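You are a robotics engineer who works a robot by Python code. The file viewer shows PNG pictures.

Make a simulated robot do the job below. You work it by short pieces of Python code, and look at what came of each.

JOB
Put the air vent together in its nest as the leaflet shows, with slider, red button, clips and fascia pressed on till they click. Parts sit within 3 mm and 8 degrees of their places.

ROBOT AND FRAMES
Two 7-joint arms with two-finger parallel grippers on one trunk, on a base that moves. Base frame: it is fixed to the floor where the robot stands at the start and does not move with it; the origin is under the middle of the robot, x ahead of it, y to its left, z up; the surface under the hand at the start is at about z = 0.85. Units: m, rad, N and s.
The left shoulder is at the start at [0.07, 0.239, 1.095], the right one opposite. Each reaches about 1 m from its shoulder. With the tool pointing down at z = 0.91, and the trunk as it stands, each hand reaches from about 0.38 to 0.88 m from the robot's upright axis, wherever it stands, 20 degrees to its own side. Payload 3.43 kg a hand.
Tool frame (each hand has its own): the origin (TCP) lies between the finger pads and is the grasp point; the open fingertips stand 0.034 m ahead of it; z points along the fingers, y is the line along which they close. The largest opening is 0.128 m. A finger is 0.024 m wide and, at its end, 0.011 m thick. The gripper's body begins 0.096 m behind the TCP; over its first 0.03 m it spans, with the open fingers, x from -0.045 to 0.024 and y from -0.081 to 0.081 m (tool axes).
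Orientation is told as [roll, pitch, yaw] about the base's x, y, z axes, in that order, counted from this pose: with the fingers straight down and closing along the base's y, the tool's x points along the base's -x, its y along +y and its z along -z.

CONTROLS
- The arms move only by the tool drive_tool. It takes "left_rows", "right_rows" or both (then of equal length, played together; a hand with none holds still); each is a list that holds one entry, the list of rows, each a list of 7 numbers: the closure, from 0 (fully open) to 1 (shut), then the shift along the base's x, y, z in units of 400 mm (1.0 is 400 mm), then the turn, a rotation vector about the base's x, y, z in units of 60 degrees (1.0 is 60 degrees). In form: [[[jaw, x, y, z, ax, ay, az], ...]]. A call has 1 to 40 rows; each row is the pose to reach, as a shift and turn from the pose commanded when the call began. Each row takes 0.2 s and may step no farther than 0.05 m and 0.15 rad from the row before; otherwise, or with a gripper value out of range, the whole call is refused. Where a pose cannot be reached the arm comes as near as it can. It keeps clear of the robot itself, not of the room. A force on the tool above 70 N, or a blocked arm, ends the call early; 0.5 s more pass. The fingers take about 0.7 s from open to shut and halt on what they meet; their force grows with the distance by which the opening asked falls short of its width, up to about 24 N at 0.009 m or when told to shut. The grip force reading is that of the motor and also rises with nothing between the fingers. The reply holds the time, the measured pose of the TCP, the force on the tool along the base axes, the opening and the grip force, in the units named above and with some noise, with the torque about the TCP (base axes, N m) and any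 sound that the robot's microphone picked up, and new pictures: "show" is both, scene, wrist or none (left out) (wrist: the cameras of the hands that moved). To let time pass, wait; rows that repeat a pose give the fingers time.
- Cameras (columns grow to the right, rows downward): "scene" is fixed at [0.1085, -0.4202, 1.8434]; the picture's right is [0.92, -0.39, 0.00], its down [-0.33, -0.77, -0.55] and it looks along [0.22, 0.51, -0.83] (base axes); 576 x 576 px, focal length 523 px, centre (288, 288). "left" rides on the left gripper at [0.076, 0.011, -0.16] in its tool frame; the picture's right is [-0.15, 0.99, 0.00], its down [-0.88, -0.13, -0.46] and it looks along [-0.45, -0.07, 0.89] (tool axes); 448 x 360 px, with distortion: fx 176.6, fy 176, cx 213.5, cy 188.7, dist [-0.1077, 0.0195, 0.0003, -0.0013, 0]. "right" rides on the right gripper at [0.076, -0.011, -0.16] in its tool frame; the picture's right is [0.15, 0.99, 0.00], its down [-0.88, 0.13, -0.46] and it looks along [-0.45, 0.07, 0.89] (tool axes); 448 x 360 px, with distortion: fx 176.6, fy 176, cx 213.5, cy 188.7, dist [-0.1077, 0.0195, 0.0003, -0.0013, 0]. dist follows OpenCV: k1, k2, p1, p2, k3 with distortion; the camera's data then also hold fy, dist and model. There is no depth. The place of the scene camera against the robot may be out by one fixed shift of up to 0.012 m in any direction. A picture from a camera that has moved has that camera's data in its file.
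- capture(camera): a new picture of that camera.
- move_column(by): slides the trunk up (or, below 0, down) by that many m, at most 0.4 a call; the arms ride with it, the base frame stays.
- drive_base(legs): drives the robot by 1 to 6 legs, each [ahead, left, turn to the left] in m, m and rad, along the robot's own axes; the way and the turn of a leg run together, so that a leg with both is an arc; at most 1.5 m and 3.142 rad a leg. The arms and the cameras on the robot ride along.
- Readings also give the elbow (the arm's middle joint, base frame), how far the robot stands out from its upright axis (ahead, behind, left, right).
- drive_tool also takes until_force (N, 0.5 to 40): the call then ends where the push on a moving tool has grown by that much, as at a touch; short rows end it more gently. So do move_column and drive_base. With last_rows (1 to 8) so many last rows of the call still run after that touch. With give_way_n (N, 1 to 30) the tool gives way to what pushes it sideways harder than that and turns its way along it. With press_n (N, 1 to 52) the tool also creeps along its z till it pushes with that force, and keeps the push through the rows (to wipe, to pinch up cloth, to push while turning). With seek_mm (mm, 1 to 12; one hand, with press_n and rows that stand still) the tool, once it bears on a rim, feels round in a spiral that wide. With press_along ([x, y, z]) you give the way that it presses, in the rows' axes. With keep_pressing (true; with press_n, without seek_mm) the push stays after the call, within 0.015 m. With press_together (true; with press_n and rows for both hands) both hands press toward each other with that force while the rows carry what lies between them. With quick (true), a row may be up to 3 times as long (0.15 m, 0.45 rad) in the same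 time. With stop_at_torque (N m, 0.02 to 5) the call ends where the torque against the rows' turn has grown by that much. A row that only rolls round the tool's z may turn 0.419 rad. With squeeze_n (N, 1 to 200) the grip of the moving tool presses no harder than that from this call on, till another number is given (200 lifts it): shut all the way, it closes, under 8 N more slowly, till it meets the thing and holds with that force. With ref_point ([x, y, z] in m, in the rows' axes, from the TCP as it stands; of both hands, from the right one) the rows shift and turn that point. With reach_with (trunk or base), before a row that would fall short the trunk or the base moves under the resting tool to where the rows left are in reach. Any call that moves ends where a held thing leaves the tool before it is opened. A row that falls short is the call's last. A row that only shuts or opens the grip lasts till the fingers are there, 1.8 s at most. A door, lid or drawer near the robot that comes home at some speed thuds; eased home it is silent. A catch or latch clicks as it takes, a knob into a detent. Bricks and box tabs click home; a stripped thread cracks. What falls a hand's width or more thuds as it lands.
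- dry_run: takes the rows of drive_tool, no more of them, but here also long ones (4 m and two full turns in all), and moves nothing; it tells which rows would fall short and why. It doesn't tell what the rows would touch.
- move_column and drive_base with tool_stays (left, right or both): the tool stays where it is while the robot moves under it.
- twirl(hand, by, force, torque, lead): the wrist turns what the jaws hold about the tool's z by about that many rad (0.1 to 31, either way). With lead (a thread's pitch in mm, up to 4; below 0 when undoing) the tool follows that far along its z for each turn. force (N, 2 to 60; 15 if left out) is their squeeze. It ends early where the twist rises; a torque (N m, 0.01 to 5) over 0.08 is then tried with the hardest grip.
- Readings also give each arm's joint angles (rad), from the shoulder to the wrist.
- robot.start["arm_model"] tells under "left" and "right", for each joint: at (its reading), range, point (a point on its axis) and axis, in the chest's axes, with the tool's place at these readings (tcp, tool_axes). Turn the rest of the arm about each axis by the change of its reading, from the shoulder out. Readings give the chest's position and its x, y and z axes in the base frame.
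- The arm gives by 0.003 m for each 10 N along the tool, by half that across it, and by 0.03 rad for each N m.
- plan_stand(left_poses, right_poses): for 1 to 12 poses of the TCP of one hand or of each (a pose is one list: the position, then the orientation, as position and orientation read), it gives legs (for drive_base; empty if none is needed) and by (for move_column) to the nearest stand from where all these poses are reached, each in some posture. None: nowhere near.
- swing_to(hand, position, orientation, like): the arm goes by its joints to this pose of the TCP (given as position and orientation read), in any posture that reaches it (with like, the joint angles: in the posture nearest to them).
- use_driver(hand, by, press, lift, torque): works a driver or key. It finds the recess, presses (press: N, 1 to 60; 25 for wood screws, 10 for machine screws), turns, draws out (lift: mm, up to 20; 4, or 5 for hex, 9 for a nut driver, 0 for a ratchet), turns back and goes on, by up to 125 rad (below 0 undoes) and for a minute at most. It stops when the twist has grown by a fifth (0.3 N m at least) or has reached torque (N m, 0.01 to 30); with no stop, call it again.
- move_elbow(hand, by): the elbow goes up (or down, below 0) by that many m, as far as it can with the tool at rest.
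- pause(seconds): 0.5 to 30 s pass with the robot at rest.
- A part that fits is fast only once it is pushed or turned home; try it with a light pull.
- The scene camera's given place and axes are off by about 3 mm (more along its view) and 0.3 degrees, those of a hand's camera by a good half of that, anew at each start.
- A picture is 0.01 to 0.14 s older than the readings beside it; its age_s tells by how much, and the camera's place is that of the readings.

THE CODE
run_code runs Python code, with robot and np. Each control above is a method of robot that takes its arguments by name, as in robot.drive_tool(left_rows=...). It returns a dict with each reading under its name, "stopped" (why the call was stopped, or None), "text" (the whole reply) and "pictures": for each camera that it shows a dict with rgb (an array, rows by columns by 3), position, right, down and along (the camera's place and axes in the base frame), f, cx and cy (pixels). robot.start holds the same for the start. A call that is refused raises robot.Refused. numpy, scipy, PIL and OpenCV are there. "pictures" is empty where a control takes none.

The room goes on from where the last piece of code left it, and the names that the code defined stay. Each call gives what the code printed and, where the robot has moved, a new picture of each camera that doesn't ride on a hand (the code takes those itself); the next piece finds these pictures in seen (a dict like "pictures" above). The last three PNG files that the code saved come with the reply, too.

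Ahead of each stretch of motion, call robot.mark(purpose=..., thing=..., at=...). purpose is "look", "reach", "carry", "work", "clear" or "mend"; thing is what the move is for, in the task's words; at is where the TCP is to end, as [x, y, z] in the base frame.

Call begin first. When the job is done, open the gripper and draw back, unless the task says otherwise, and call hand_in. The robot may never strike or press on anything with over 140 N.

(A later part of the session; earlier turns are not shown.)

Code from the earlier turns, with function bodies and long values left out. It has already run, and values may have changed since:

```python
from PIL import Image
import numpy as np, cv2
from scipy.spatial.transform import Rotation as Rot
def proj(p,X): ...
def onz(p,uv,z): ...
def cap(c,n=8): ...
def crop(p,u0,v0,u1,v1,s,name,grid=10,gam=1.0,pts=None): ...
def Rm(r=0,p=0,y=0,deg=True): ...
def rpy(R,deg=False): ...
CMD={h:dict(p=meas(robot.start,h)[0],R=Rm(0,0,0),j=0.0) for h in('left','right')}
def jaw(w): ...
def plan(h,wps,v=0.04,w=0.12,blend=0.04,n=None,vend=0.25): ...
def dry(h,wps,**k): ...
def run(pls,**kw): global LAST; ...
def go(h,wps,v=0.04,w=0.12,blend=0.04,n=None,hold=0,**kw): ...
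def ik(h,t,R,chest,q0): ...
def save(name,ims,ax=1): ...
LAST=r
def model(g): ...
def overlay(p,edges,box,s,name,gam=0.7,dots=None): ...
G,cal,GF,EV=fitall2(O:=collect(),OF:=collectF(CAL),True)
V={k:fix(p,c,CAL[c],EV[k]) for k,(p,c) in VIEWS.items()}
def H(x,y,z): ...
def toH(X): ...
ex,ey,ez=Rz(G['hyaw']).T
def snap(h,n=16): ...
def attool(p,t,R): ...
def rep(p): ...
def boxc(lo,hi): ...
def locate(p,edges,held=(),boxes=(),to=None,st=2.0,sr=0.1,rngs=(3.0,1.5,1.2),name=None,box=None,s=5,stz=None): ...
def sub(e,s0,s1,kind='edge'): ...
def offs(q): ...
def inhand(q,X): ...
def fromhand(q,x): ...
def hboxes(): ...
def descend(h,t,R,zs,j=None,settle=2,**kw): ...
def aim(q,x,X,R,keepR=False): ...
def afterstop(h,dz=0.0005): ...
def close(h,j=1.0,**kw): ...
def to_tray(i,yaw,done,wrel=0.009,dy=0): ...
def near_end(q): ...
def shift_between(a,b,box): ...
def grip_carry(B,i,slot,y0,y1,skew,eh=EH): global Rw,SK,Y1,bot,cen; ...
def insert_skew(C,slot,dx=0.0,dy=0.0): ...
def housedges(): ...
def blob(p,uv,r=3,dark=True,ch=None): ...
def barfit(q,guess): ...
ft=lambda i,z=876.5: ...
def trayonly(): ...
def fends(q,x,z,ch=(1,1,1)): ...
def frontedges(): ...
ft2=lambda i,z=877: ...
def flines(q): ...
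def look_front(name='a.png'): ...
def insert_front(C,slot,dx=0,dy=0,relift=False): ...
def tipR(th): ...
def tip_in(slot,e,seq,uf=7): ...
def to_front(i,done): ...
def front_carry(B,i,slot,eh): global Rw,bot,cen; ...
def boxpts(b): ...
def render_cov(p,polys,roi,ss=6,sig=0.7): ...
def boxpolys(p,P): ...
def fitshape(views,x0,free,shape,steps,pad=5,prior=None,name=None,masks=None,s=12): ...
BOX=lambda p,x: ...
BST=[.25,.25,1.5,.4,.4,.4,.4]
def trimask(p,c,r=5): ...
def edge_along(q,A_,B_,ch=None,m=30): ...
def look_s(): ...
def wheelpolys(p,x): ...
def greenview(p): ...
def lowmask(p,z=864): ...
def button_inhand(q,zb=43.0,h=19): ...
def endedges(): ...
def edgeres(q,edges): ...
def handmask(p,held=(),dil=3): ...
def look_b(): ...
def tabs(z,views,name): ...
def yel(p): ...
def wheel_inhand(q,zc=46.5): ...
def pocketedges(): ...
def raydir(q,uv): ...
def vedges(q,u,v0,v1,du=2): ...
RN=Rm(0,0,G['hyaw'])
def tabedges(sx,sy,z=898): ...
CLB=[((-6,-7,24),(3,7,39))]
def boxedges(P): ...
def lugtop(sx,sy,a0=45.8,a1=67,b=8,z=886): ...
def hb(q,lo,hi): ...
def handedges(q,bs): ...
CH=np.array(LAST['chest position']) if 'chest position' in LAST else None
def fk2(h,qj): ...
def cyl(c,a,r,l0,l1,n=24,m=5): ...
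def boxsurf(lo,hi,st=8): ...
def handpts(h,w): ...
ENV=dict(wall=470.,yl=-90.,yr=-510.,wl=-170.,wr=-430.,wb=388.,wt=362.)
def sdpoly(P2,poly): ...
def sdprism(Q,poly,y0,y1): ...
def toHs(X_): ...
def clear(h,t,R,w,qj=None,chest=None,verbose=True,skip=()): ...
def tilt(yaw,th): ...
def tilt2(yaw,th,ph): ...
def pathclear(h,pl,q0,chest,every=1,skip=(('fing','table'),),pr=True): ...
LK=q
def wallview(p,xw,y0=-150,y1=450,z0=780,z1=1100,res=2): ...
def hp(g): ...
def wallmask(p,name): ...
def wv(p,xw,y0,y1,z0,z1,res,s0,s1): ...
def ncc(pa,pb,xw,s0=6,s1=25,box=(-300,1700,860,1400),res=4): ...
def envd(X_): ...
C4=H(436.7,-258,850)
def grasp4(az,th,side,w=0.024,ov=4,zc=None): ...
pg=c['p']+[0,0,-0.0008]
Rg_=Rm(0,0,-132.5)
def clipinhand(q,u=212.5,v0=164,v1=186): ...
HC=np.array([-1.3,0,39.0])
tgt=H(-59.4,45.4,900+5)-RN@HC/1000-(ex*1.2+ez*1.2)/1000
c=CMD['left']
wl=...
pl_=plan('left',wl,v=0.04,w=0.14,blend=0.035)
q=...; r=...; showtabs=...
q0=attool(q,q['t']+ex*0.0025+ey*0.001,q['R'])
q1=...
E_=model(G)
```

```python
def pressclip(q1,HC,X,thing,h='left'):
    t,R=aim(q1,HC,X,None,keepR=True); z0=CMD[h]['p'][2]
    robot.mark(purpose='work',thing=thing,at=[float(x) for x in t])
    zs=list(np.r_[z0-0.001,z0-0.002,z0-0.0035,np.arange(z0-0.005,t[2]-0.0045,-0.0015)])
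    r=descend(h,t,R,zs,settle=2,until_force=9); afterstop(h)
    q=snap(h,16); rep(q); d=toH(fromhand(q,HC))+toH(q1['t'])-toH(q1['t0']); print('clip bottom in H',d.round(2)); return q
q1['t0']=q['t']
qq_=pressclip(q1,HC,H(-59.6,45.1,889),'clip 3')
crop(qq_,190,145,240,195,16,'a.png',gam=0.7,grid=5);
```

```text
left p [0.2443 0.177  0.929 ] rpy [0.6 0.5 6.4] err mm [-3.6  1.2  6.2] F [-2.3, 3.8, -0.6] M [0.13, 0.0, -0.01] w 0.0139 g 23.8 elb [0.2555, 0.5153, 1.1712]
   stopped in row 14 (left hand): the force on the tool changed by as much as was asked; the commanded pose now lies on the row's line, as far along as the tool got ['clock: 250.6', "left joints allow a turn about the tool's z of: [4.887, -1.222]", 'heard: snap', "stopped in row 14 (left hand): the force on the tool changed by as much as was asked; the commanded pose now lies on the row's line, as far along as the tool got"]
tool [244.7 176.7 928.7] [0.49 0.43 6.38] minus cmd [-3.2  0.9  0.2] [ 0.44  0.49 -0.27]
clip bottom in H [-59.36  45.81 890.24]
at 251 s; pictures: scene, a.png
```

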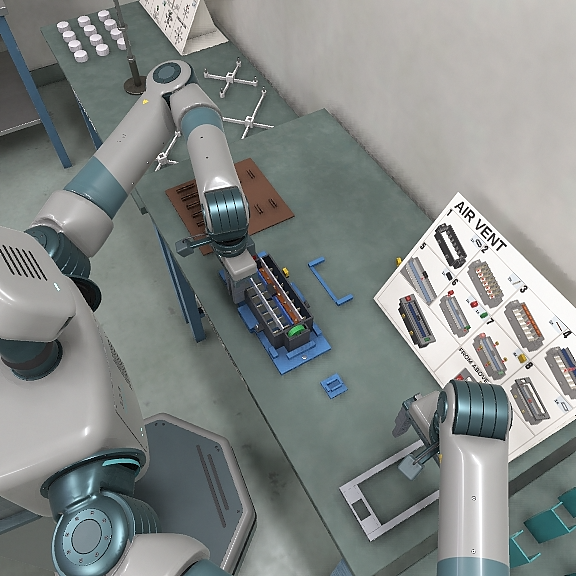

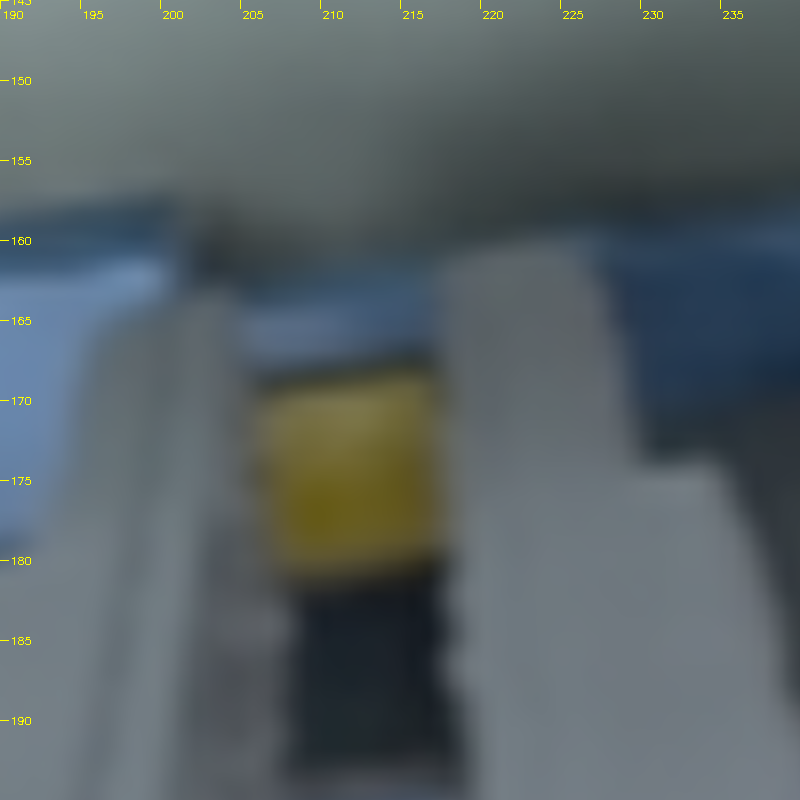

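```python
def lightpull(h,thing,dz=0.0014):
    c=CMD[h]; robot.mark(purpose='work',thing=thing,at=[float(x) for x in c['p']+[0,0,dz]])
    r=run({h:[(c['p']+[0,0,dz],c['R'],c['j'])]*4}); print('pull',r[h+'_mean force']); return r
lightpull('left','clip 3')
C2=np.array([.6331,.1425,.85]); R2_=tilt(-18,21); out2=Rm(0,0,-18)[:,0]
tip2=C2+out2*0.001+[0,0,0.0066]; t2=tip2-R2_[:,2]*0.034
qq,e=ik('left',t2,R2_,CH,np.array([1.58,.3,-1.48,1,1.5,-1.64,0.3])); clear('left',t2,R2_,0.028,qq)
h2=t2+[0,0,0.016]+out2*0.004+np.array([0.0025,0,-0.001])
c=CMD['left']; p0=c['p']-[0,0,0.001]; saved=dict(c); CMD['left']=dict(p=p0,R=c['R'],j=jaw(0.022))
wl=[(p0-ex*0.002+[0,0,0.04],None,None),(H(-45,45,990),None,None),(H(90,20,990),tilt(-5,8),jaw(0.028)),(h2+out2*0.03+ey*0.01+[0,0,0.03],R2_,None),(h2,None,None)]
pl_=plan('left',wl,v=0.04,blend=0.04); pathclear('left',pl_,LAST['left_joint angles'],CH); CMD['left']=saved
print([tuple(toH(p).round(0).tolist()) for p,_,_ in pl_])
```

```text
left p [0.2444 0.1772 0.9292] rpy [0.1 0.4 6.4] err mm [-3.5  1.4 -0.7] F [-1.7, 3.5, -2.0] M [0.15, 0.02, -0.01] w 0.0139 g 23.7 elb [0.2548, 0.5123, 1.1719]
   None ['clock: 251.4', "left joints allow a turn about the tool's z of: [4.887, -1.222]"]
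pull [-0.83, 2.78, -1.93]
fing-table 2  body-board 16  fing-plate 29  fing-board 38  body-rib 91  fing-rib 108
0:body-table 191 | 1:body-table 219 | 2:body-table 235 | 3:fing-plate 231 | 4:fing-board 196 | 5:fing-board 161 | 6:fing-board 125 | 7:fing-board 92 | 8:fing-board 66 | 9:fing-board 57 | 10:fing-board 49 | 11:body-board 34 | 12:body-board 24
[(-61.0, 43.0, 945.0), (-57.0, 44.0, 973.0), (-26.0, 41.0, 990.0), (15.0, 34.0, 990.0), (55.0, 26.0, 990.0), (95.0, 19.0, 988.0), (134.0, 14.0, 977.0), (174.0, 9.0, 965.0), (213.0, 3.0, 953.0), (252.0, -2.0, 941.0), (284.0, -11.0, 925.0), (299.0, -23.0, 910.0), (305.0, -28.0, 903.0)]
at 251 s; pictures: scene
```

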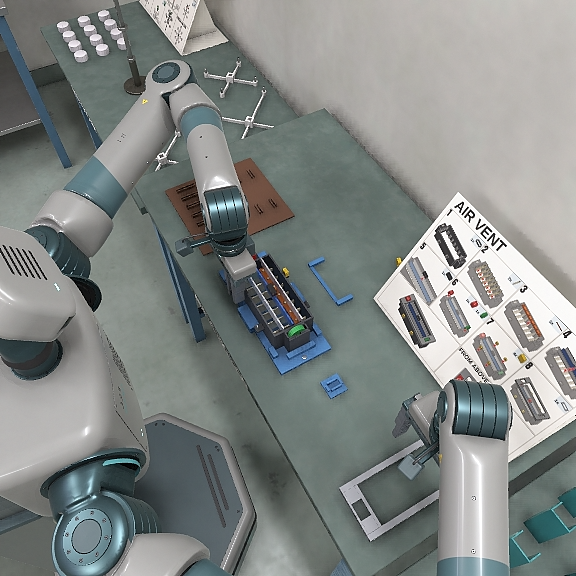

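```python
c=CMD['left']
robot.mark(purpose='clear',thing='clip 3',at=[float(x) for x in p0+[0,0,0.04]])
r=run({'left':[(p0,c['R'],jaw(0.022))]*3})
wl=[(p0-ex*0.004+[0,0,0.058],None,None),(H(90,20,992),tilt(-5,8),jaw(0.028)),(h2+out2*0.03+ey*0.01+[0,0,0.03],R2_,None),(h2,None,None)]
robot.mark(purpose='reach',thing='clip 2',at=[float(x) for x in t2])
r=go('left',wl,v=0.04,blend=0.035)
q=snap('left',24); rep(q); LK2=q
Image.fromarray(cv2.resize(q['rgb'],None,fx=2.4,fy=2.4,interpolation=cv2.INTER_CUBIC)).save('a.png')
x2=fitshape([q],[633.1,142.5,72,14,8,850,864],[0,1,2],BOX,BST,pad=3,masks=[handmask(q,dil=1)],name='b.png'); print(inhand(q,np.r_[x2[:2],850]/1000).round(1))
qs=cap('scene',16); Sx=dict(V['S2']); Sx['rgb']=qs['rgb']; Sx['rgbf']=qs['rgbf']; crop(Sx,210,235,340,380,7,'c.png',gam=0.8);
```

```text
left p [0.2458 0.1757 0.9284] rpy [0.  0.  6.4] err mm [-2.1 -0.1 -0.5] F [-0.7, -0.3, 0.1] M [0.03, -0.01, -0.04] w 0.0215 g 0.0 elb [0.2568, 0.5122, 1.1741]
   None ['clock: 252.2', "left joints allow a turn about the tool's z of: [4.887, -1.222]"]
left p [0.6164 0.1472 0.9042] rpy [  0.  -20.6 -18.2] err mm [-2.9 -0.6  0.9] F [-0.1, 0.2, 0.4] M [0.0, -0.01, -0.01] w 0.0278 g 0.0 elb [0.3164, 0.4323, 1.117]
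   None ['clock: 255.5', "left joints allow a turn about the tool's z of: [3.665, -2.269]"]
tool [616.6 147.2 903.9] [  0.03 -20.63 -18.23] minus cmd [-2.6 -0.6  0.5] [ 0.15  0.34 -0.22]
fit [629.33 141.48  75.64  14.     8.   850.   864.  ] rms 4.1 it 7
[ 6.  -1.5 55.3]
at 256 s; pictures: scene, a.png, b.png, c.png
```

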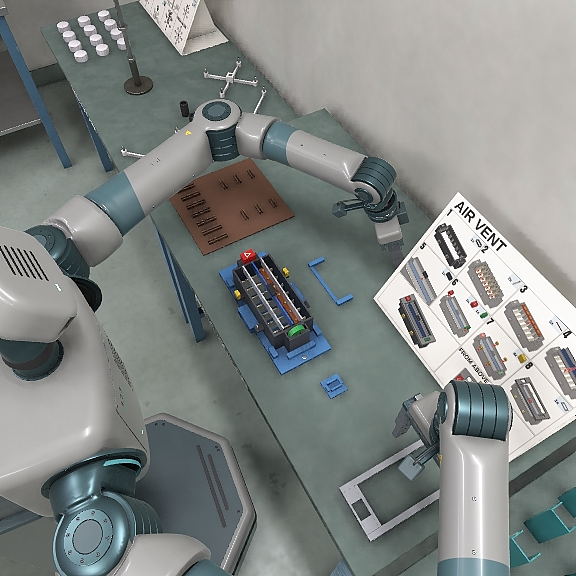

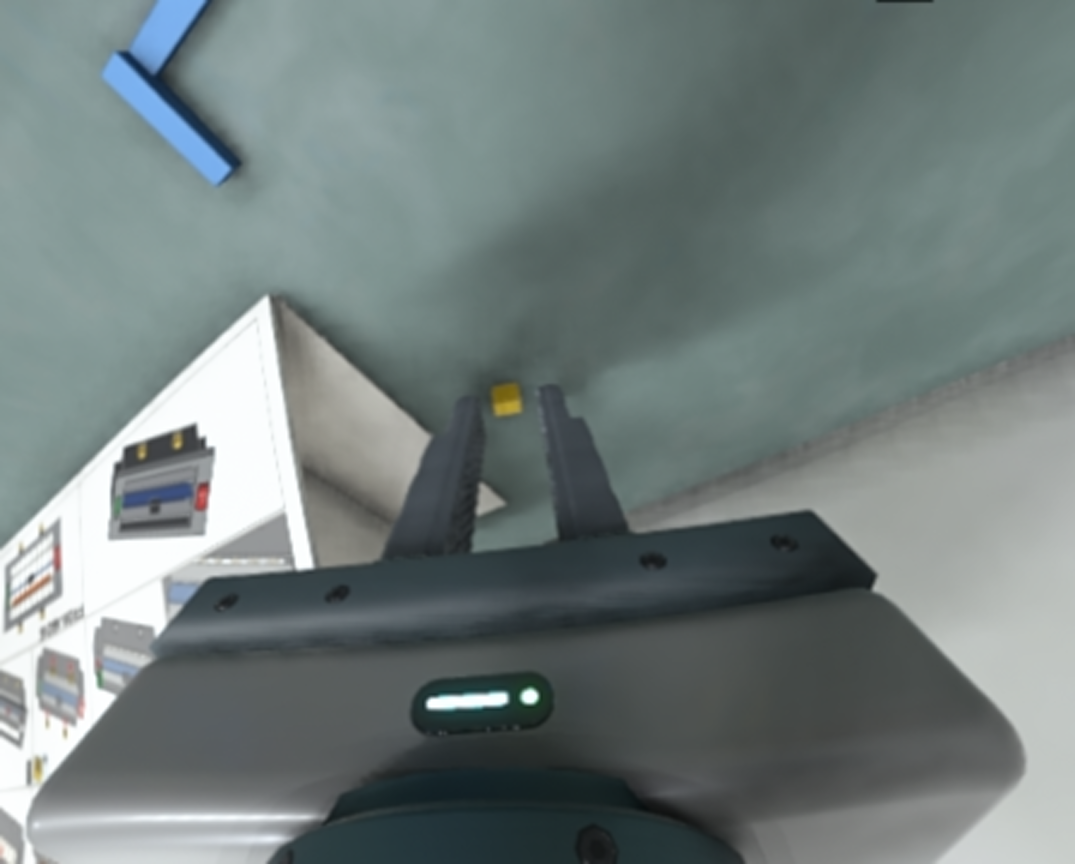

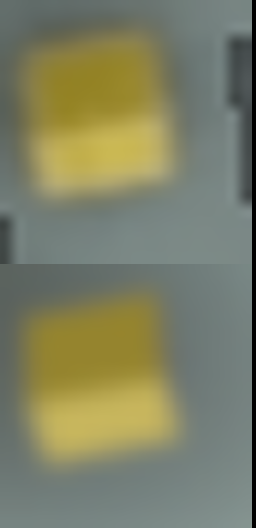

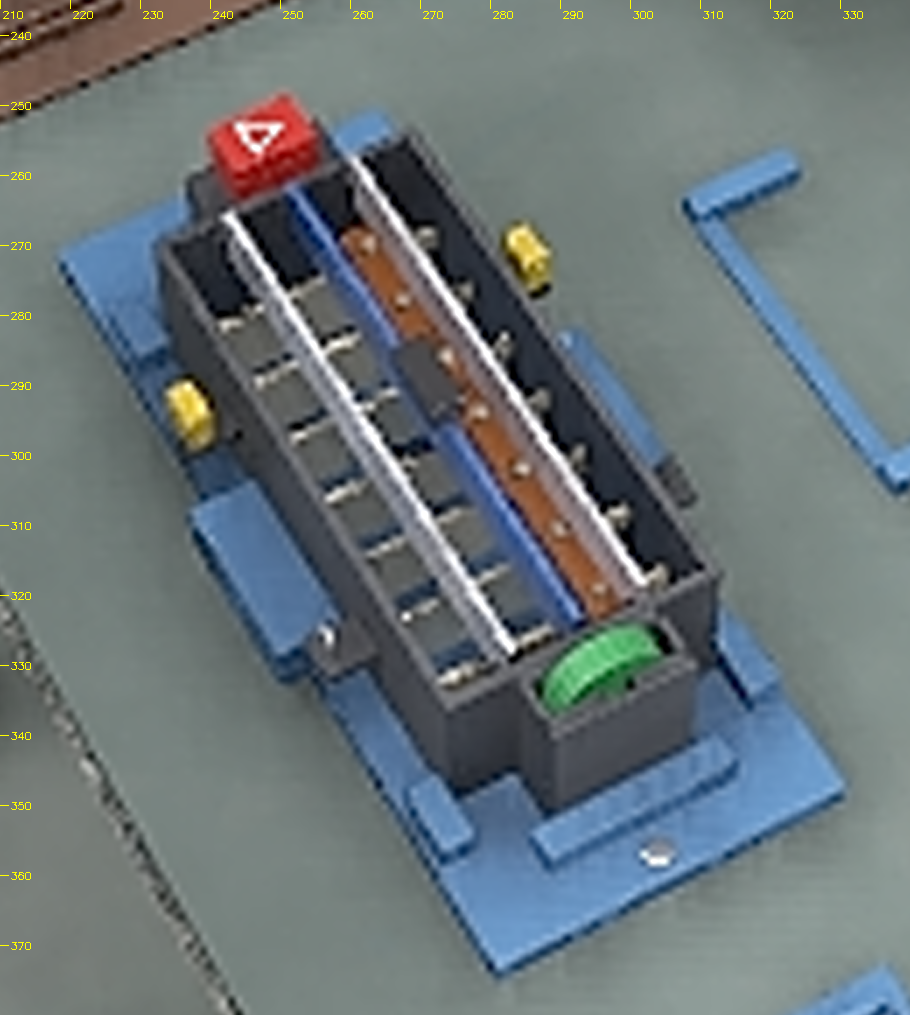

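```python
q=LK2; c2=np.r_[x2[:2],850]/1000; R2_=tilt(-16,21)
t,R=aim(q,[1.2,0,40.3],c2,R2_@np.eye(3),keepR=True); print(t,CMD['left']['p']); clear('left',t+offs(q)[0]+[0.003,0,0],R2_,0.028,np.array(LAST['left_joint angles']))
robot.mark(purpose='reach',thing='clip 2',at=[float(x) for x in t])
r=go('left',[(t,R2_,jaw(0.024))],v=0.008,until_force=5)
q=snap('left',16); rep(q)
x2b=fitshape([q],x2,[0,1,2],BOX,BST,pad=3,masks=[handmask(q,dil=1)],name='b.png'); print(inhand(q,np.r_[x2b[:2],850]/1000).round(1))
if not r['stopped']:
    c=CMD['left']; r=run({'left':[(c['p'],c['R'],1.0)]*3})
    q=snap('left',16); rep(q); crop(q,196,156,232,192,20,'a.png',gam=0.8,grid=5); clipinhand(q,v0=158)
```

```text
[0.6195 0.1461 0.8876] [0.6193 0.1478 0.9033]
fing-table 2  body-board 14  fing-plate 29  fing-board 37  body-rib 89  wrist-board 106
left p [0.6174 0.1462 0.8876] rpy [  0.1 -20.9 -16.4] err mm [-2.1  0.1 -0. ] F [0.5, 0.9, 0.3] M [0.0, -0.02, 0.01] w 0.0243 g 0.0 elb [0.3178, 0.4343, 1.1075]
   None ['clock: 256.9', "left joints allow a turn about the tool's z of: [3.665, -2.269]"]
tool [617.3 146.2 887.5] [  0.06 -20.88 -16.4 ] minus cmd [-2.2  0.  -0.1] [ 0.09  0.1  -0.37]
fit [629.27 141.85  73.3   14.     8.   850.   864.  ] rms 4.7 it 9
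[ 1.5 -0.8 39.6]
left p [0.6176 0.1461 0.8874] rpy [  0.1 -20.8 -16.4] err mm [-1.9 -0.  -0.2] F [0.0, 0.6, -0.6] M [-0.03, 0.01, -0.01] w 0.0136 g 24.1 elb [0.3179, 0.4296, 1.1055]
   None ['clock: 257.9', "left joints allow a turn about the tool's z of: [3.665, -2.269]"]
tool [617.5 146.1 887.3] [  0.07 -20.82 -16.39] minus cmd [-2.  -0.1 -0.3] [ 0.11  0.16 -0.37]
[(np.float64(161.3), np.float32(6.9)), (np.float64(167.4), np.float32(19.3)), (np.float64(175.9), np.float32(31.7)), (np.float64(180.9), np.float32(27.3))]
161.3 [(850, array([13.8 ,  1.95, 34.71])), (864, array([19.36,  2.82, 17.61]))]
167.4 [(850, array([ 5.23,  0.67, 37.96])), (864, array([11.55,  1.65, 20.58]))]
175.9 [(850, array([-7.69, -1.25, 42.87])), (864, array([-0.24, -0.1 , 25.06]))]
180.9 [(850, array([-15.88,  -2.48,  45.98])), (864, array([-7.71, -1.22, 27.9 ]))]
at 258 s; pictures: scene, b.png, a.png
```

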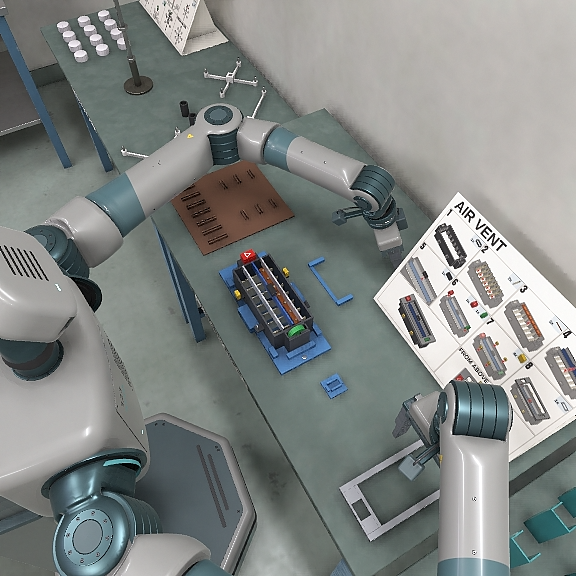

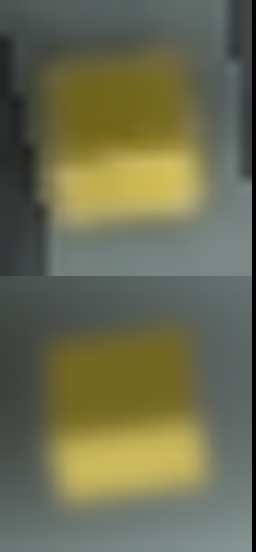

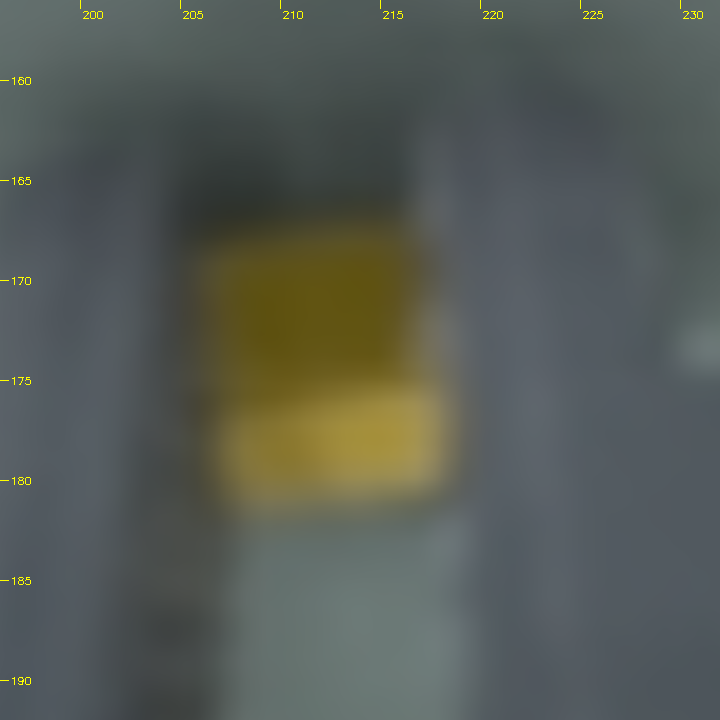

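```python
HC=np.array([1.2,0,39.5]); RP=tilt(G['hyaw']-180,20.9)
tgt=H(59.3,-45.4,905.5)-RP@HC/1000-(-ex*1.0+ey*1.0+ez*1.5)/1000
c=CMD['left']
wl=[(c['p']+out2*0.012+[0,0,0.022],None,None),(H(255,0,945),tilt(-35,21),None),(H(160,-5,975),tilt(-105,21),None),(tgt+ex*0.012+[0,0,0.03],RP,None),(tgt,RP,None)]
pl_=plan('left',wl,v=0.04,w=0.14,blend=0.03); print(pathclear('left',pl_,LAST['left_joint angles'],np.array(LAST['chest position'])).round(2))
print([tuple(toH(p).round(0).tolist()) for p,_,_ in pl_[-6:]])
r=dry('left',wl+[(tgt-[0,0,0.02],None,None)],v=0.04,w=0.14,blend=0.03)
```

```text
0:body-board 27 | 1:body-board 51 | 2:fing-board 63 | 3:fing-board 66 | 4:fing-board 64 | 5:fing-board 64 | 6:fing-board 68 | 7:fing-board 72 | 8:fing-board 75 | 9:fing-board 81 | 10:fing-board 89 | 11:fing-board 99 | 12:fing-board 108 | 13:fing-board 113 | 14:body-board 115 | 15:body-board 111 | 16:body-board 113 | 17:cam-board 116 | 18:cam-board 101 | 19:cam-board 92 | 20:cam-board 93 | 21:cam-board 91 | 22:cam-board 89
[ 1.55  0.49 -1.37  1.7   1.94 -1.84 -1.73]
[(112.0, -32.0, 973.0), (103.0, -37.0, 972.0), (94.0, -42.0, 972.0), (85.0, -46.0, 968.0), (77.0, -46.0, 950.0), (73.0, -46.0, 941.0)]
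24 rows: every row is in reach
at 258 s; pictures: scene
```

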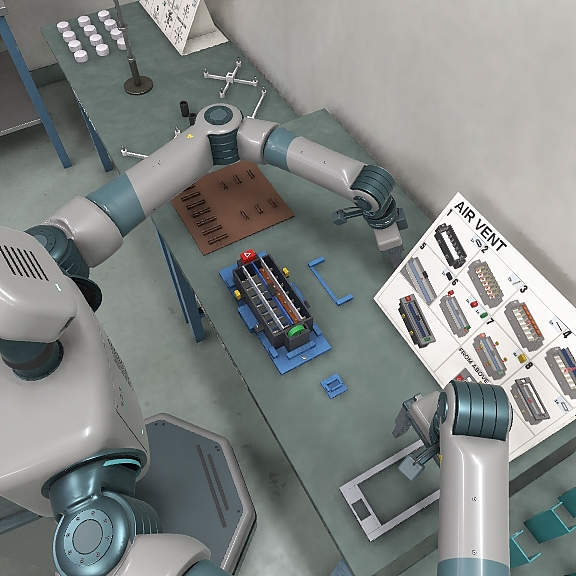

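```python
tgt=tgt+ex*0.0015
wl=[(c['p']+out2*0.012+[0,0,0.022],None,None),(H(255,0,945),tilt(-35,21),None),(H(160,-5,972),tilt(-105,21),None),(tgt+ex*0.012+[0,0,0.025],RP,None),(tgt,RP,None)]
robot.mark(purpose='carry',thing='clip 2',at=[float(x) for x in tgt])
r=go('left',wl,v=0.04,w=0.14,blend=0.03)
q=snap('left',24); rep(q); print(vedges(q,212.5,160,186))
CLB2=[((-9,-7,24),(6,7,42))]
def bestlocate(q,held,edges=None,**kw):
    edges=edges or housedges()+endedges()[3:5]
    return locate(q,edges,held,hboxes(),toH,stz=1.0,**kw)
q1=bestlocate(q,CLB2,name='a.png',box=[100,130,280,230],s=6); q1['t0']=q['t']
print('clip bottom in H',toH(fromhand(q1,HC)).round(2))
showtabs(q1,[(1,-1),(1,1)],'b.png')
```

```text
left p [0.3898 0.1032 0.9413] rpy [  -0.1  -20.7 -173.4] err mm [-2.8  0.5 -0. ] F [-0.1, 0.6, 0.5] M [0.0, -0.01, -0.01] w 0.0136 g 24.6 elb [0.3215, 0.417, 1.1327]
   None ['clock: 262.9', "left joints allow a turn about the tool's z of: [1.222, -5.411]"]
tool [390.3 103.1 941.3] [  -0.21  -20.72 -173.5 ] minus cmd [-2.3  0.5  0. ] [ 0.22 -0.15 -0.21]
[(np.float64(160.5), np.float32(12.2)), (np.float64(162.2), np.float32(12.0)), (np.float64(167.1), np.float32(24.5)), (np.float64(176.1), np.float32(86.3)), (np.float64(181.1), np.float32(104.9)), (np.float64(183.6), np.float32(9.6)), (np.float64(185.4), np.float32(14.7))]
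locate: shift [ 2.74 -0.25  0.57] turn [0.04 0.05 0.05] sd [0.43 0.24 0.37] edge res [0.5, 0.0, -0.0, -0.2, 0.1, 0.2]
tool [393.  102.9 941.9] [  -0.25  -20.77 -173.44] minus cmd [0.5 0.2 0.6] [ 0.25 -0.1  -0.17]
clip bottom in H [ 62.37 -46.05 904.56]
at 263 s; pictures: scene, a.png, b.png
```

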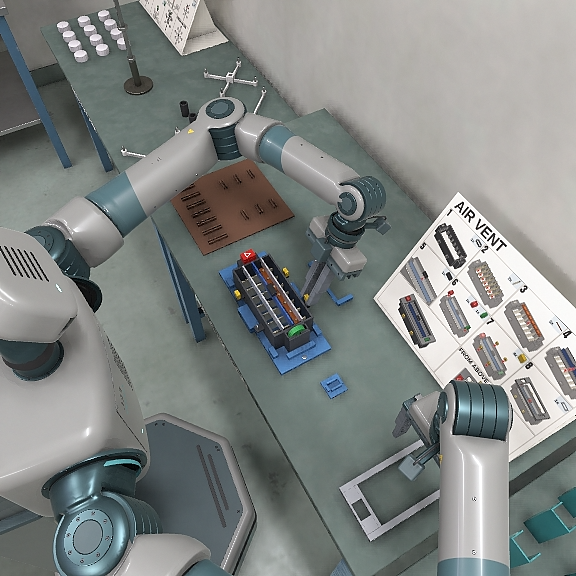

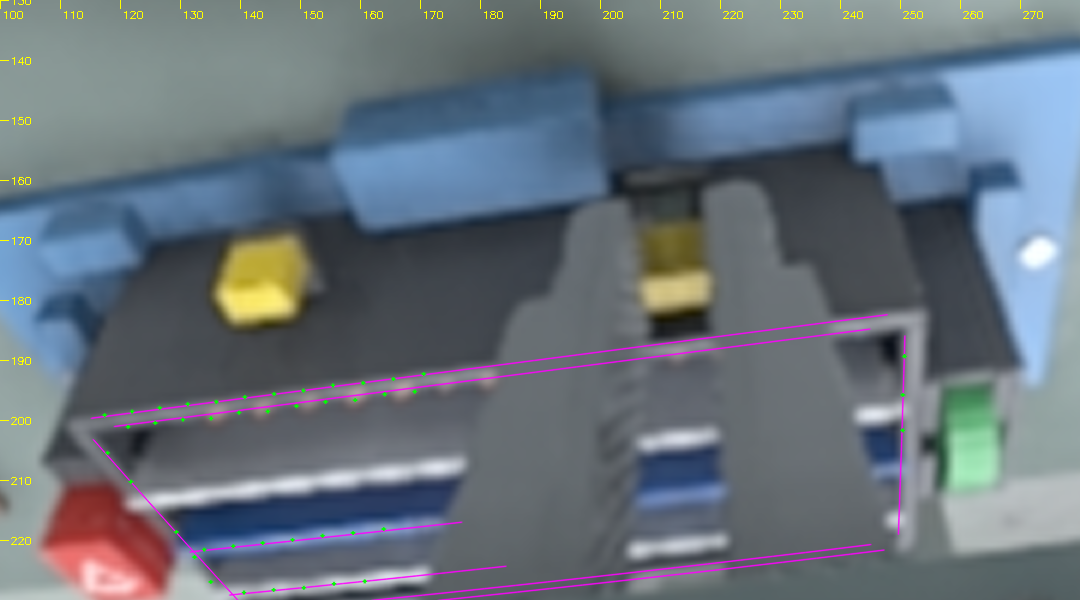

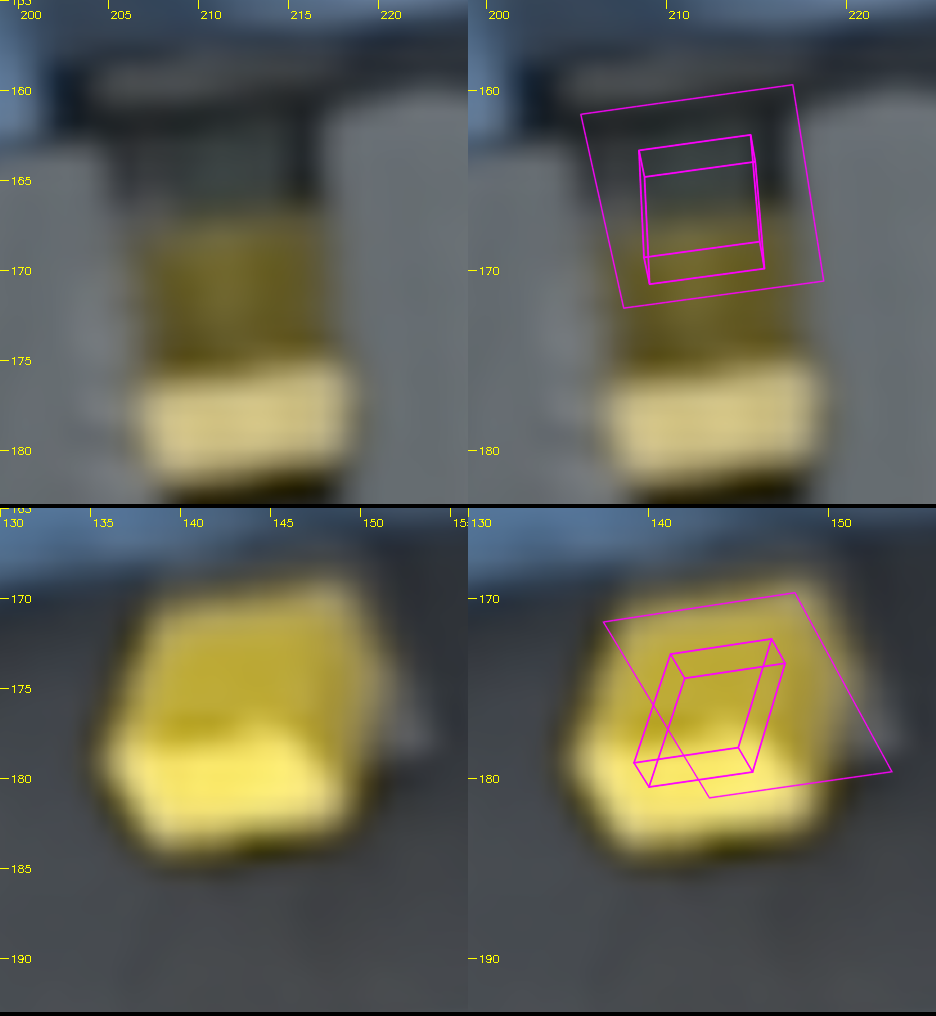

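```python
p1=H(59.3,45.4,0)*1000
for z0 in(888,889,890):
    xa=fitshape([q1],[p1[0],p1[1],G['hyaw']+90,14,8,z0,z0+14],[0,1],BOX,BST,pad=1,name='a.png'); print(z0,toH(np.r_[xa[:2],0]/1000).round(2))
xa=fitshape([Sx],[p1[0],p1[1],G['hyaw']+90,14,8,889,903],[0,1],BOX,BST,pad=1); print('scene',toH(np.r_[xa[:2],0]/1000).round(2))
print(edgeres(q1,[sub(model(G)['roF'],.05,.4),sub(model(G)['riF'],.05,.4),sub(model(G)['roF'],.6,.95),sub(model(G)['riF'],.6,.95)]))
```

```text
fit [366.67 191.53  96.64  14.     8.   888.   902.  ] rms 10.3 it 5
888 [59.33 44.85  0.  ]
fit [367.6  191.    96.64  14.     8.   889.   903.  ] rms 10.2 it 3
889 [60.18 44.21  0.  ]
fit [368.55 190.53  96.64  14.     8.   890.   904.  ] rms 9.8 it 9
890 [61.08 43.63  0.  ]
fit [365.72 190.89  96.64  14.     8.   889.   903.  ] rms 24.2 it 5
scene [58.31 44.32  0.  ]
[0.21, -0.94, 0.2, -0.73]
at 263 s; pictures: a.png
```

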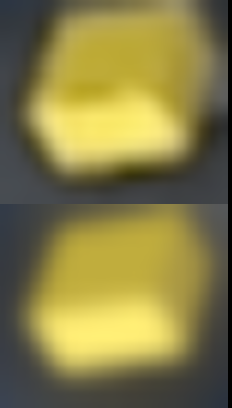

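```python
def pressclip(q1,HC,X,thing,h='left',first=(0.0003,0.001,0.002,0.0035)):
    t,R=aim(q1,HC,X,None,keepR=True); z0=CMD[h]['p'][2]
    robot.mark(purpose='work',thing=thing,at=[float(x) for x in t])
    zs=list(np.r_[z0-np.array(first),np.arange(z0-0.005,t[2]-0.0045,-0.0015)])
    r=descend(h,t,R,zs,settle=2,until_force=9); afterstop(h)
    q=snap(h,16); rep(q); d=toH(fromhand(q,HC))+toH(q1['t'])-toH(q1['t0']); print('clip bottom in H',d.round(2)); return q
qq_=pressclip(q1,HC,H(59.5,-45.4,888.5),'clip 2'); print(vedges(qq_,212.5,160,186))
crop(qq_,130,145,240,195,10,'a.png',gam=0.7,grid=5);
```

```text
left p [0.3884 0.1032 0.9276] rpy [  -0.1  -20.6 -173.3] err mm [-1.2  0.2  6.3] F [2.2, -0.6, 0.0] M [-0.01, -0.07, -0.01] w 0.0136 g 24.0 elb [0.3212, 0.42, 1.1223]
   stopped in row 15 (left hand): the force on the tool changed by as much as was asked; the commanded pose now lies on the row's line, as far along as the tool got ['clock: 266.4', "left joints allow a turn about the tool's z of: [1.222, -5.236]", 'heard: snap', "stopped in row 15 (left hand): the force on the tool changed by as much as was asked; the commanded pose now lies on the row's line, as far along as the tool got"]
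tool [388.7 102.7 927.4] [  -0.09  -20.62 -173.43] minus cmd [-1.  -0.3  0.3] [ 0.11 -0.27 -0.11]
clip bottom in H [ 60.79 -46.43 890.57]
[(np.float64(162.4), np.float32(22.7)), (np.float64(167.3), np.float32(36.9)), (np.float64(169.5), np.float32(10.2)), (np.float64(176.1), np.float32(70.6)), (np.float64(181.1), np.float32(87.3)), (np.float64(183.8), np.float32(9.7))]
at 266 s; pictures: scene, a.png
```

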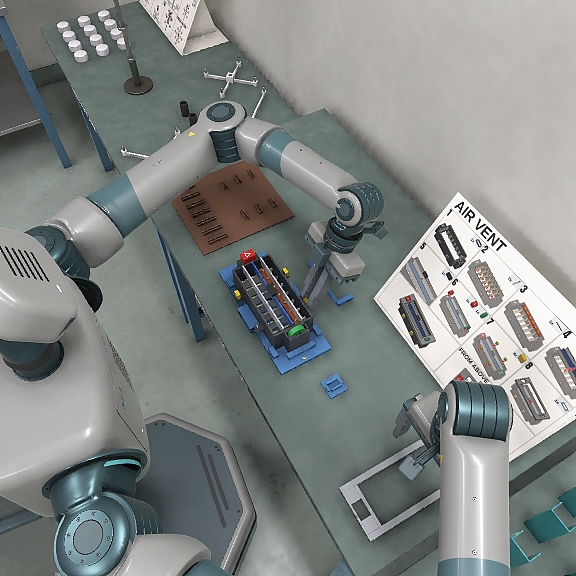

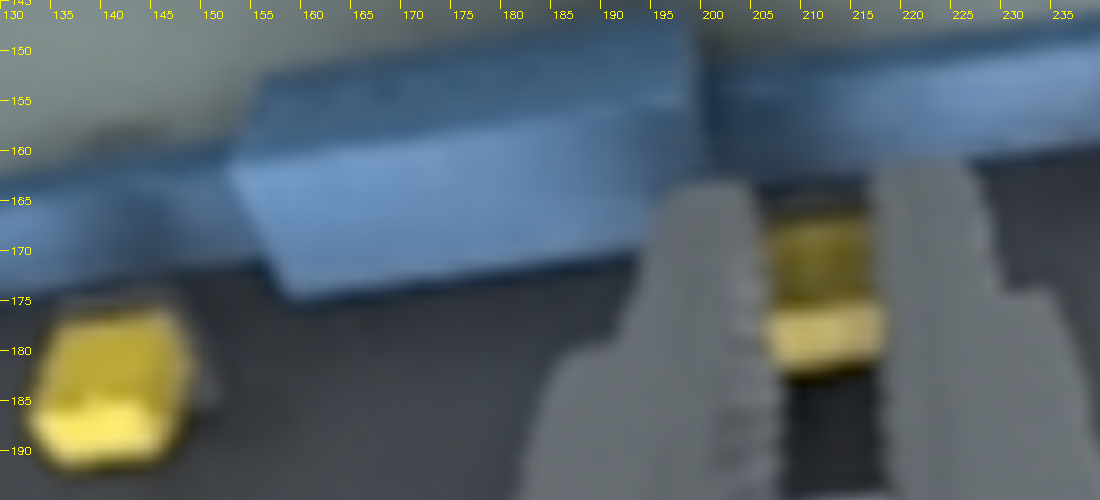

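```python
lightpull('left','clip 2')
ENV['wall']=491.
def grasp4(az,th,rho=0,ov=4,dz=0,lat=0):
    yaw=G['hyaw']+90+az; R_=tilt(yaw,-th)@Rot.from_euler('z',rho,degrees=True).as_matrix()
    t_=C4+[0,0,0.012]-R_[:,2]*(0.034-ov/1000)+R_[:,1]*lat/1000
    P=t_+handpts('left',0.024)['fing']@R_.T/1000
    return t_+[0,0,0.8525-P[:,2].min()+dz/1000],R_
res=[]
for az in(6,8,10,12,14):
  for th in(62,65,68,71,74):
    for rho in(-8,0,8):
      for lat in(-2,0,2):
        t_,R_=grasp4(az,th,rho,4,0,lat)
        s=clear('left',t_,R_,0.024,None,verbose=False,skip=[('fing','table')]); res.append((round(s[0][1],1),az,th,rho,lat,[(a+'-'+b,round(d)) for (a,b),d in s[:4]]))
res.sort(key=lambda x:-x[0])
for x in res[:12]: print(x)
print()
for x in [x for x in res if x[3]==0][:8]: print(x)
```

```text
left p [0.3889 0.1032 0.9279] rpy [  -0.2  -20.3 -173.4] err mm [-0.7  0.2 -0.6] F [3.6, -0.8, -0.6] M [-0.01, -0.16, 0.02] w 0.0136 g 24.0 elb [0.3209, 0.4165, 1.1241]
   None ['clock: 267.2', "left joints allow a turn about the tool's z of: [1.222, -5.236]"]
pull [4.29, -1.19, -1.22]
(10.6, 10, 71, 8, 0, [('body-plate', 11), ('fing-plate', 12), ('body-wall', 12), ('fing-rib', 12)])
(10.5, 12, 71, 8, -2, [('body-rib', 10), ('body-plate', 11), ('fing-rib', 11), ('fing-plate', 12)])
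(10.2, 10, 68, 8, 0, [('body-rib', 10), ('body-wall', 11), ('fing-plate', 12), ('fing-rib', 14)])
(9.9, 10, 68, 8, 2, [('body-rib', 10), ('fing-plate', 10), ('fing-rib', 12), ('body-wall', 13)])
(9.8, 10, 71, 8, 2, [('fing-plate', 10), ('fing-rib', 10), ('body-plate', 11), ('body-rib', 13)])
(9.6, 10, 71, 0, -2, [('body-plate', 10), ('body-wall', 10), ('body-rib', 11), ('fing-plate', 12)])
(9.6, 10, 71, 0, 0, [('body-plate', 10), ('fing-plate', 10), ('fing-rib', 11), ('body-rib', 11)])
(9.6, 10, 71, 8, -2, [('body-wall', 10), ('body-plate', 11), ('fing-plate', 12), ('body-rib', 13)])
(9.4, 10, 68, 8, -2, [('body-wall', 9), ('body-rib', 10), ('fing-plate', 14), ('fing-rib', 15)])
(9.1, 12, 71, 8, 0, [('fing-rib', 9), ('body-rib', 10), ('body-plate', 11), ('fing-plate', 11)])
(8.9, 8, 71, 8, 2, [('body-wall', 9), ('fing-plate', 10), ('body-plate', 11), ('fing-rib', 13)])
(8.8, 8, 68, 0, 2, [('fing-plate', 9), ('body-wall', 9), ('body-rib', 10), ('fing-rib', 13)])

(9.6, 10, 71, 0, -2, [('body-plate', 10), ('body-wall', 10), ('body-rib', 11), ('fing-plate', 12)])
(9.6, 10, 71, 0, 0, [('body-plate', 10), ('fing-plate', 10), ('fing-rib', 11), ('body-rib', 11)])
(8.8, 8, 68, 0, 2, [('fing-plate', 9), ('body-wall', 9), ('body-rib', 10), ('fing-rib', 13)])
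(8.7, 8, 71, 0, 2, [('fing-plate', 9), ('body-plate', 10), ('body-wall', 10), ('fing-rib', 12)])
(8.3, 10, 71, 0, 2, [('fing-plate', 8), ('fing-rib', 9), ('body-plate', 10), ('body-rib', 10)])
(8.3, 12, 71, 0, -2, [('body-rib', 8), ('fing-rib', 10), ('body-plate', 10), ('fing-plate', 11)])
(7.9, 8, 71, 0, 0, [('body-wall', 8), ('body-plate', 10), ('fing-plate', 10), ('body-rib', 14)])
(7.7, 10, 68, 0, -2, [('body-rib', 8), ('body-wall', 10), ('fing-plate', 12), ('fing-rib', 14)])
at 267 s; pictures: scene
```

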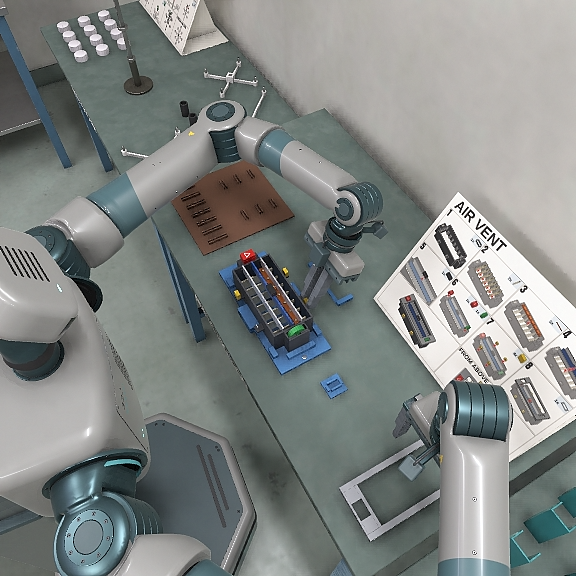

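```python
t4,R4_=grasp4(10,70,0,4); print(t4,toH(t4).round(1),rpy(R4_,True))
qL=np.array(LAST['left_joint angles']); CH=np.array(LAST['chest position']); print(qL,CH)
print(robot.plan_stand(left_poses=[[float(x) for x in np.r_[t4,rpy(R4_,False)]]])['text'])
for db in(0.04,0.07,0.10,0.14):
    ch=CH+[db,0,0]; seen_=[]
    for s in range(14):
        rs=np.random.RandomState(s); q0=np.array([1.5,0.5,-1.4,1.2,0,0,0])+np.r_[rs.randn(4)*.15,rs.uniform(-2.5,2.5),rs.uniform(-1.5,1.5),rs.uniform(-2.5,2.5)]
        qq,e=ik('left',t4,R4_,ch,q0)
        key=(np.sign(qq[5]),round(qq[4]))
        if e<0.005 and key not in seen_:
            seen_.append(key); P_,_=fk2('left',qq); print(db,qq.round(2),'elbow',(P_[3]+ch).round(2),end=' '); clear('left',t4,R4_,0.024,qq,skip=[('fing','table'),('fing','plate'),('fing','rib'),('body','rib'),('body','plate'),('body','wall'),('body','table')])
```

```text
[ 0.7685 -0.0386  0.8754] [ 431.8 -230.2  875.4] [  0.      70.     106.6426]
[ 1.637  0.506 -1.517  1.731  1.988 -1.719 -1.758] [-0.1315 -0.0021  1.0972]
legs: [[0.225, 0.0, 0.0]]
by: 0.0
0.04 [ 1.32  0.2  -1.37  0.65 -0.64  0.85 -1.4 ] elbow [0.39 0.29 1.  ] fing-wall 30  cam-board 52  wrist-wall 58  wrist-table 61  cam-rib 62  body-board 68
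0.04 [ 1.4   0.2  -1.67  0.65 -0.28  0.8  -1.53] elbow [0.39 0.29 1.03] fing-wall 30  cam-board 52  wrist-wall 61  wrist-table 61  cam-rib 62  body-board 68
0.04 [ 1.61  0.08 -2.55  0.65  0.81  0.88 -1.92] elbow [0.4  0.25 1.09] fing-wall 30  wrist-wall 51  cam-board 52  wrist-table 59  cam-rib 62  body-board 68
0.04 [ 1.61  0.08 -2.55  0.65 -2.33 -0.88  1.22] elbow [0.4  0.25 1.09] fing-wall 30  wrist-wall 51  cam-board 52  wrist-table 59  cam-rib 62  body-board 68
0.04 [ 1.53  0.16 -2.12  0.65 -2.84 -0.8   1.39] elbow [0.4  0.28 1.06] fing-wall 30  cam-board 52  wrist-wall 54  wrist-table 61  cam-rib 62  body-board 68
0.04 [ 1.13  0.06 -0.53  0.66 -1.53  1.11 -1.23] elbow [0.37 0.25 0.94] fore-table 4  fing-wall 30  cam-board 52  wrist-wall 53  wrist-table 59  cam-rib 62
0.07 [ 1.3   0.31 -1.39  0.91 -0.7   0.72 -1.29] elbow [0.41 0.33 0.99] fing-wall 30  cam-board 52  wrist-wall 55  wrist-table 59  cam-rib 62  body-board 68
0.07 [ 1.42  0.31 -1.7   0.91 -0.28  0.65 -1.49] elbow [0.42 0.34 1.03] fing-wall 30  cam-board 52  wrist-wall 61  wrist-table 61  cam-rib 62  body-board 68
0.07 [ 1.7   0.14 -2.55  0.91  0.91  0.78 -2.08] elbow [0.43 0.28 1.13] fing-wall 30  wrist-wall 48  cam-board 52  wrist-table 57  cam-rib 62  body-board 68
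0.07 [ 1.7   0.14 -2.55  0.91 -2.23 -0.78  1.06] elbow [0.43 0.28 1.13] fing-wall 30  wrist-wall 48  cam-board 52  wrist-table 57  cam-rib 62  body-board 68
0.07 [ 1.56  0.26 -2.1   0.91 -2.84 -0.65  1.34] elbow [0.43 0.32 1.08] fing-wall 30  cam-board 52  wrist-wall 53  wrist-table 60  cam-rib 62  body-board 68
0.07 [ 1.04  0.14 -0.59  0.91 -1.54  1.07 -1.07] elbow [0.39 0.28 0.91] fore-table -32  fing-wall 30  wrist-wall 50  cam-board 52  wrist-table 57  cam-rib 62
0.1 [ 1.29  0.39 -1.42  1.1  -0.75  0.62 -1.2 ] elbow [0.43 0.37 0.99] fing-wall 30  cam-board 52  wrist-wall 52  wrist-table 58  cam-rib 62  body-board 68
0.1 [ 1.43  0.39 -1.73  1.1  -0.29  0.54 -1.46] elbow [0.44 0.37 1.04] fing-wall 30  cam-board 52  wrist-wall 60  wrist-table 61  cam-rib 62  body-board 68
0.1 [ 1.75  0.19 -2.54  1.1   0.99  0.71 -2.21] elbow [0.46 0.3  1.15] fing-wall 30  wrist-wall 47  cam-board 52  wrist-table 56  cam-rib 62  body-board 68
0.1 [ 1.75  0.19 -2.55  1.1  -2.14 -0.71  0.92] elbow [0.46 0.3  1.15] fing-wall 30  wrist-wall 47  cam-board 52  wrist-table 56  cam-rib 62  body-board 68
0.1 [ 1.59  0.34 -2.08  1.1  -2.84 -0.54  1.3 ] elbow [0.45 0.35 1.09] fing-wall 30  cam-board 52  wrist-wall 52  wrist-table 60  cam-rib 62  body-board 68
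0.1 [ 0.98  0.21 -0.65  1.1  -1.55  1.02 -0.95] elbow [0.4  0.31 0.89] fore-table -53  fing-wall 30  wrist-wall 48  cam-board 52  wrist-table 56  cam-rib 62
0.14 [ 1.29  0.47 -1.47  1.31 -0.81  0.5  -1.09] elbow [0.46 0.4  0.99] fing-wall 30  wrist-wall 50  cam-board 52  wrist-table 58  cam-rib 62  body-board 68
0.14 [ 1.45  0.47 -1.76  1.31 -0.31  0.41 -1.43] elbow [0.47 0.4  1.05] fing-wall 30  cam-board 52  wrist-wall 59  wrist-table 61  cam-rib 62  body-board 68
0.14 [ 1.79  0.27 -2.49  1.31  1.06  0.6  -2.37] elbow [0.49 0.33 1.17] fing-wall 30  wrist-wall 47  cam-board 52  wrist-table 56  cam-rib 62  body-board 68
0.14 [ 1.8   0.25 -2.52  1.31 -2.05 -0.62  0.76] elbow [0.49 0.32 1.17] fing-wall 30  wrist-wall 47  cam-board 52  wrist-table 56  cam-rib 62  body-board 68
0.14 [ 1.6   0.42 -2.05  1.31 -2.84 -0.41  1.26] elbow [0.48 0.38 1.1 ] fing-wall 30  wrist-wall 51  cam-board 52  wrist-table 59  cam-rib 62  body-board 68
0.14 [ 0.93  0.3  -0.72  1.31 -1.56  0.95 -0.82] elbow [0.42 0.34 0.87] fore-table -67  fing-wall 30  wrist-wall 47  cam-board 52  wrist-table 56  cam-rib 62
at 267 s; pictures: scene
```

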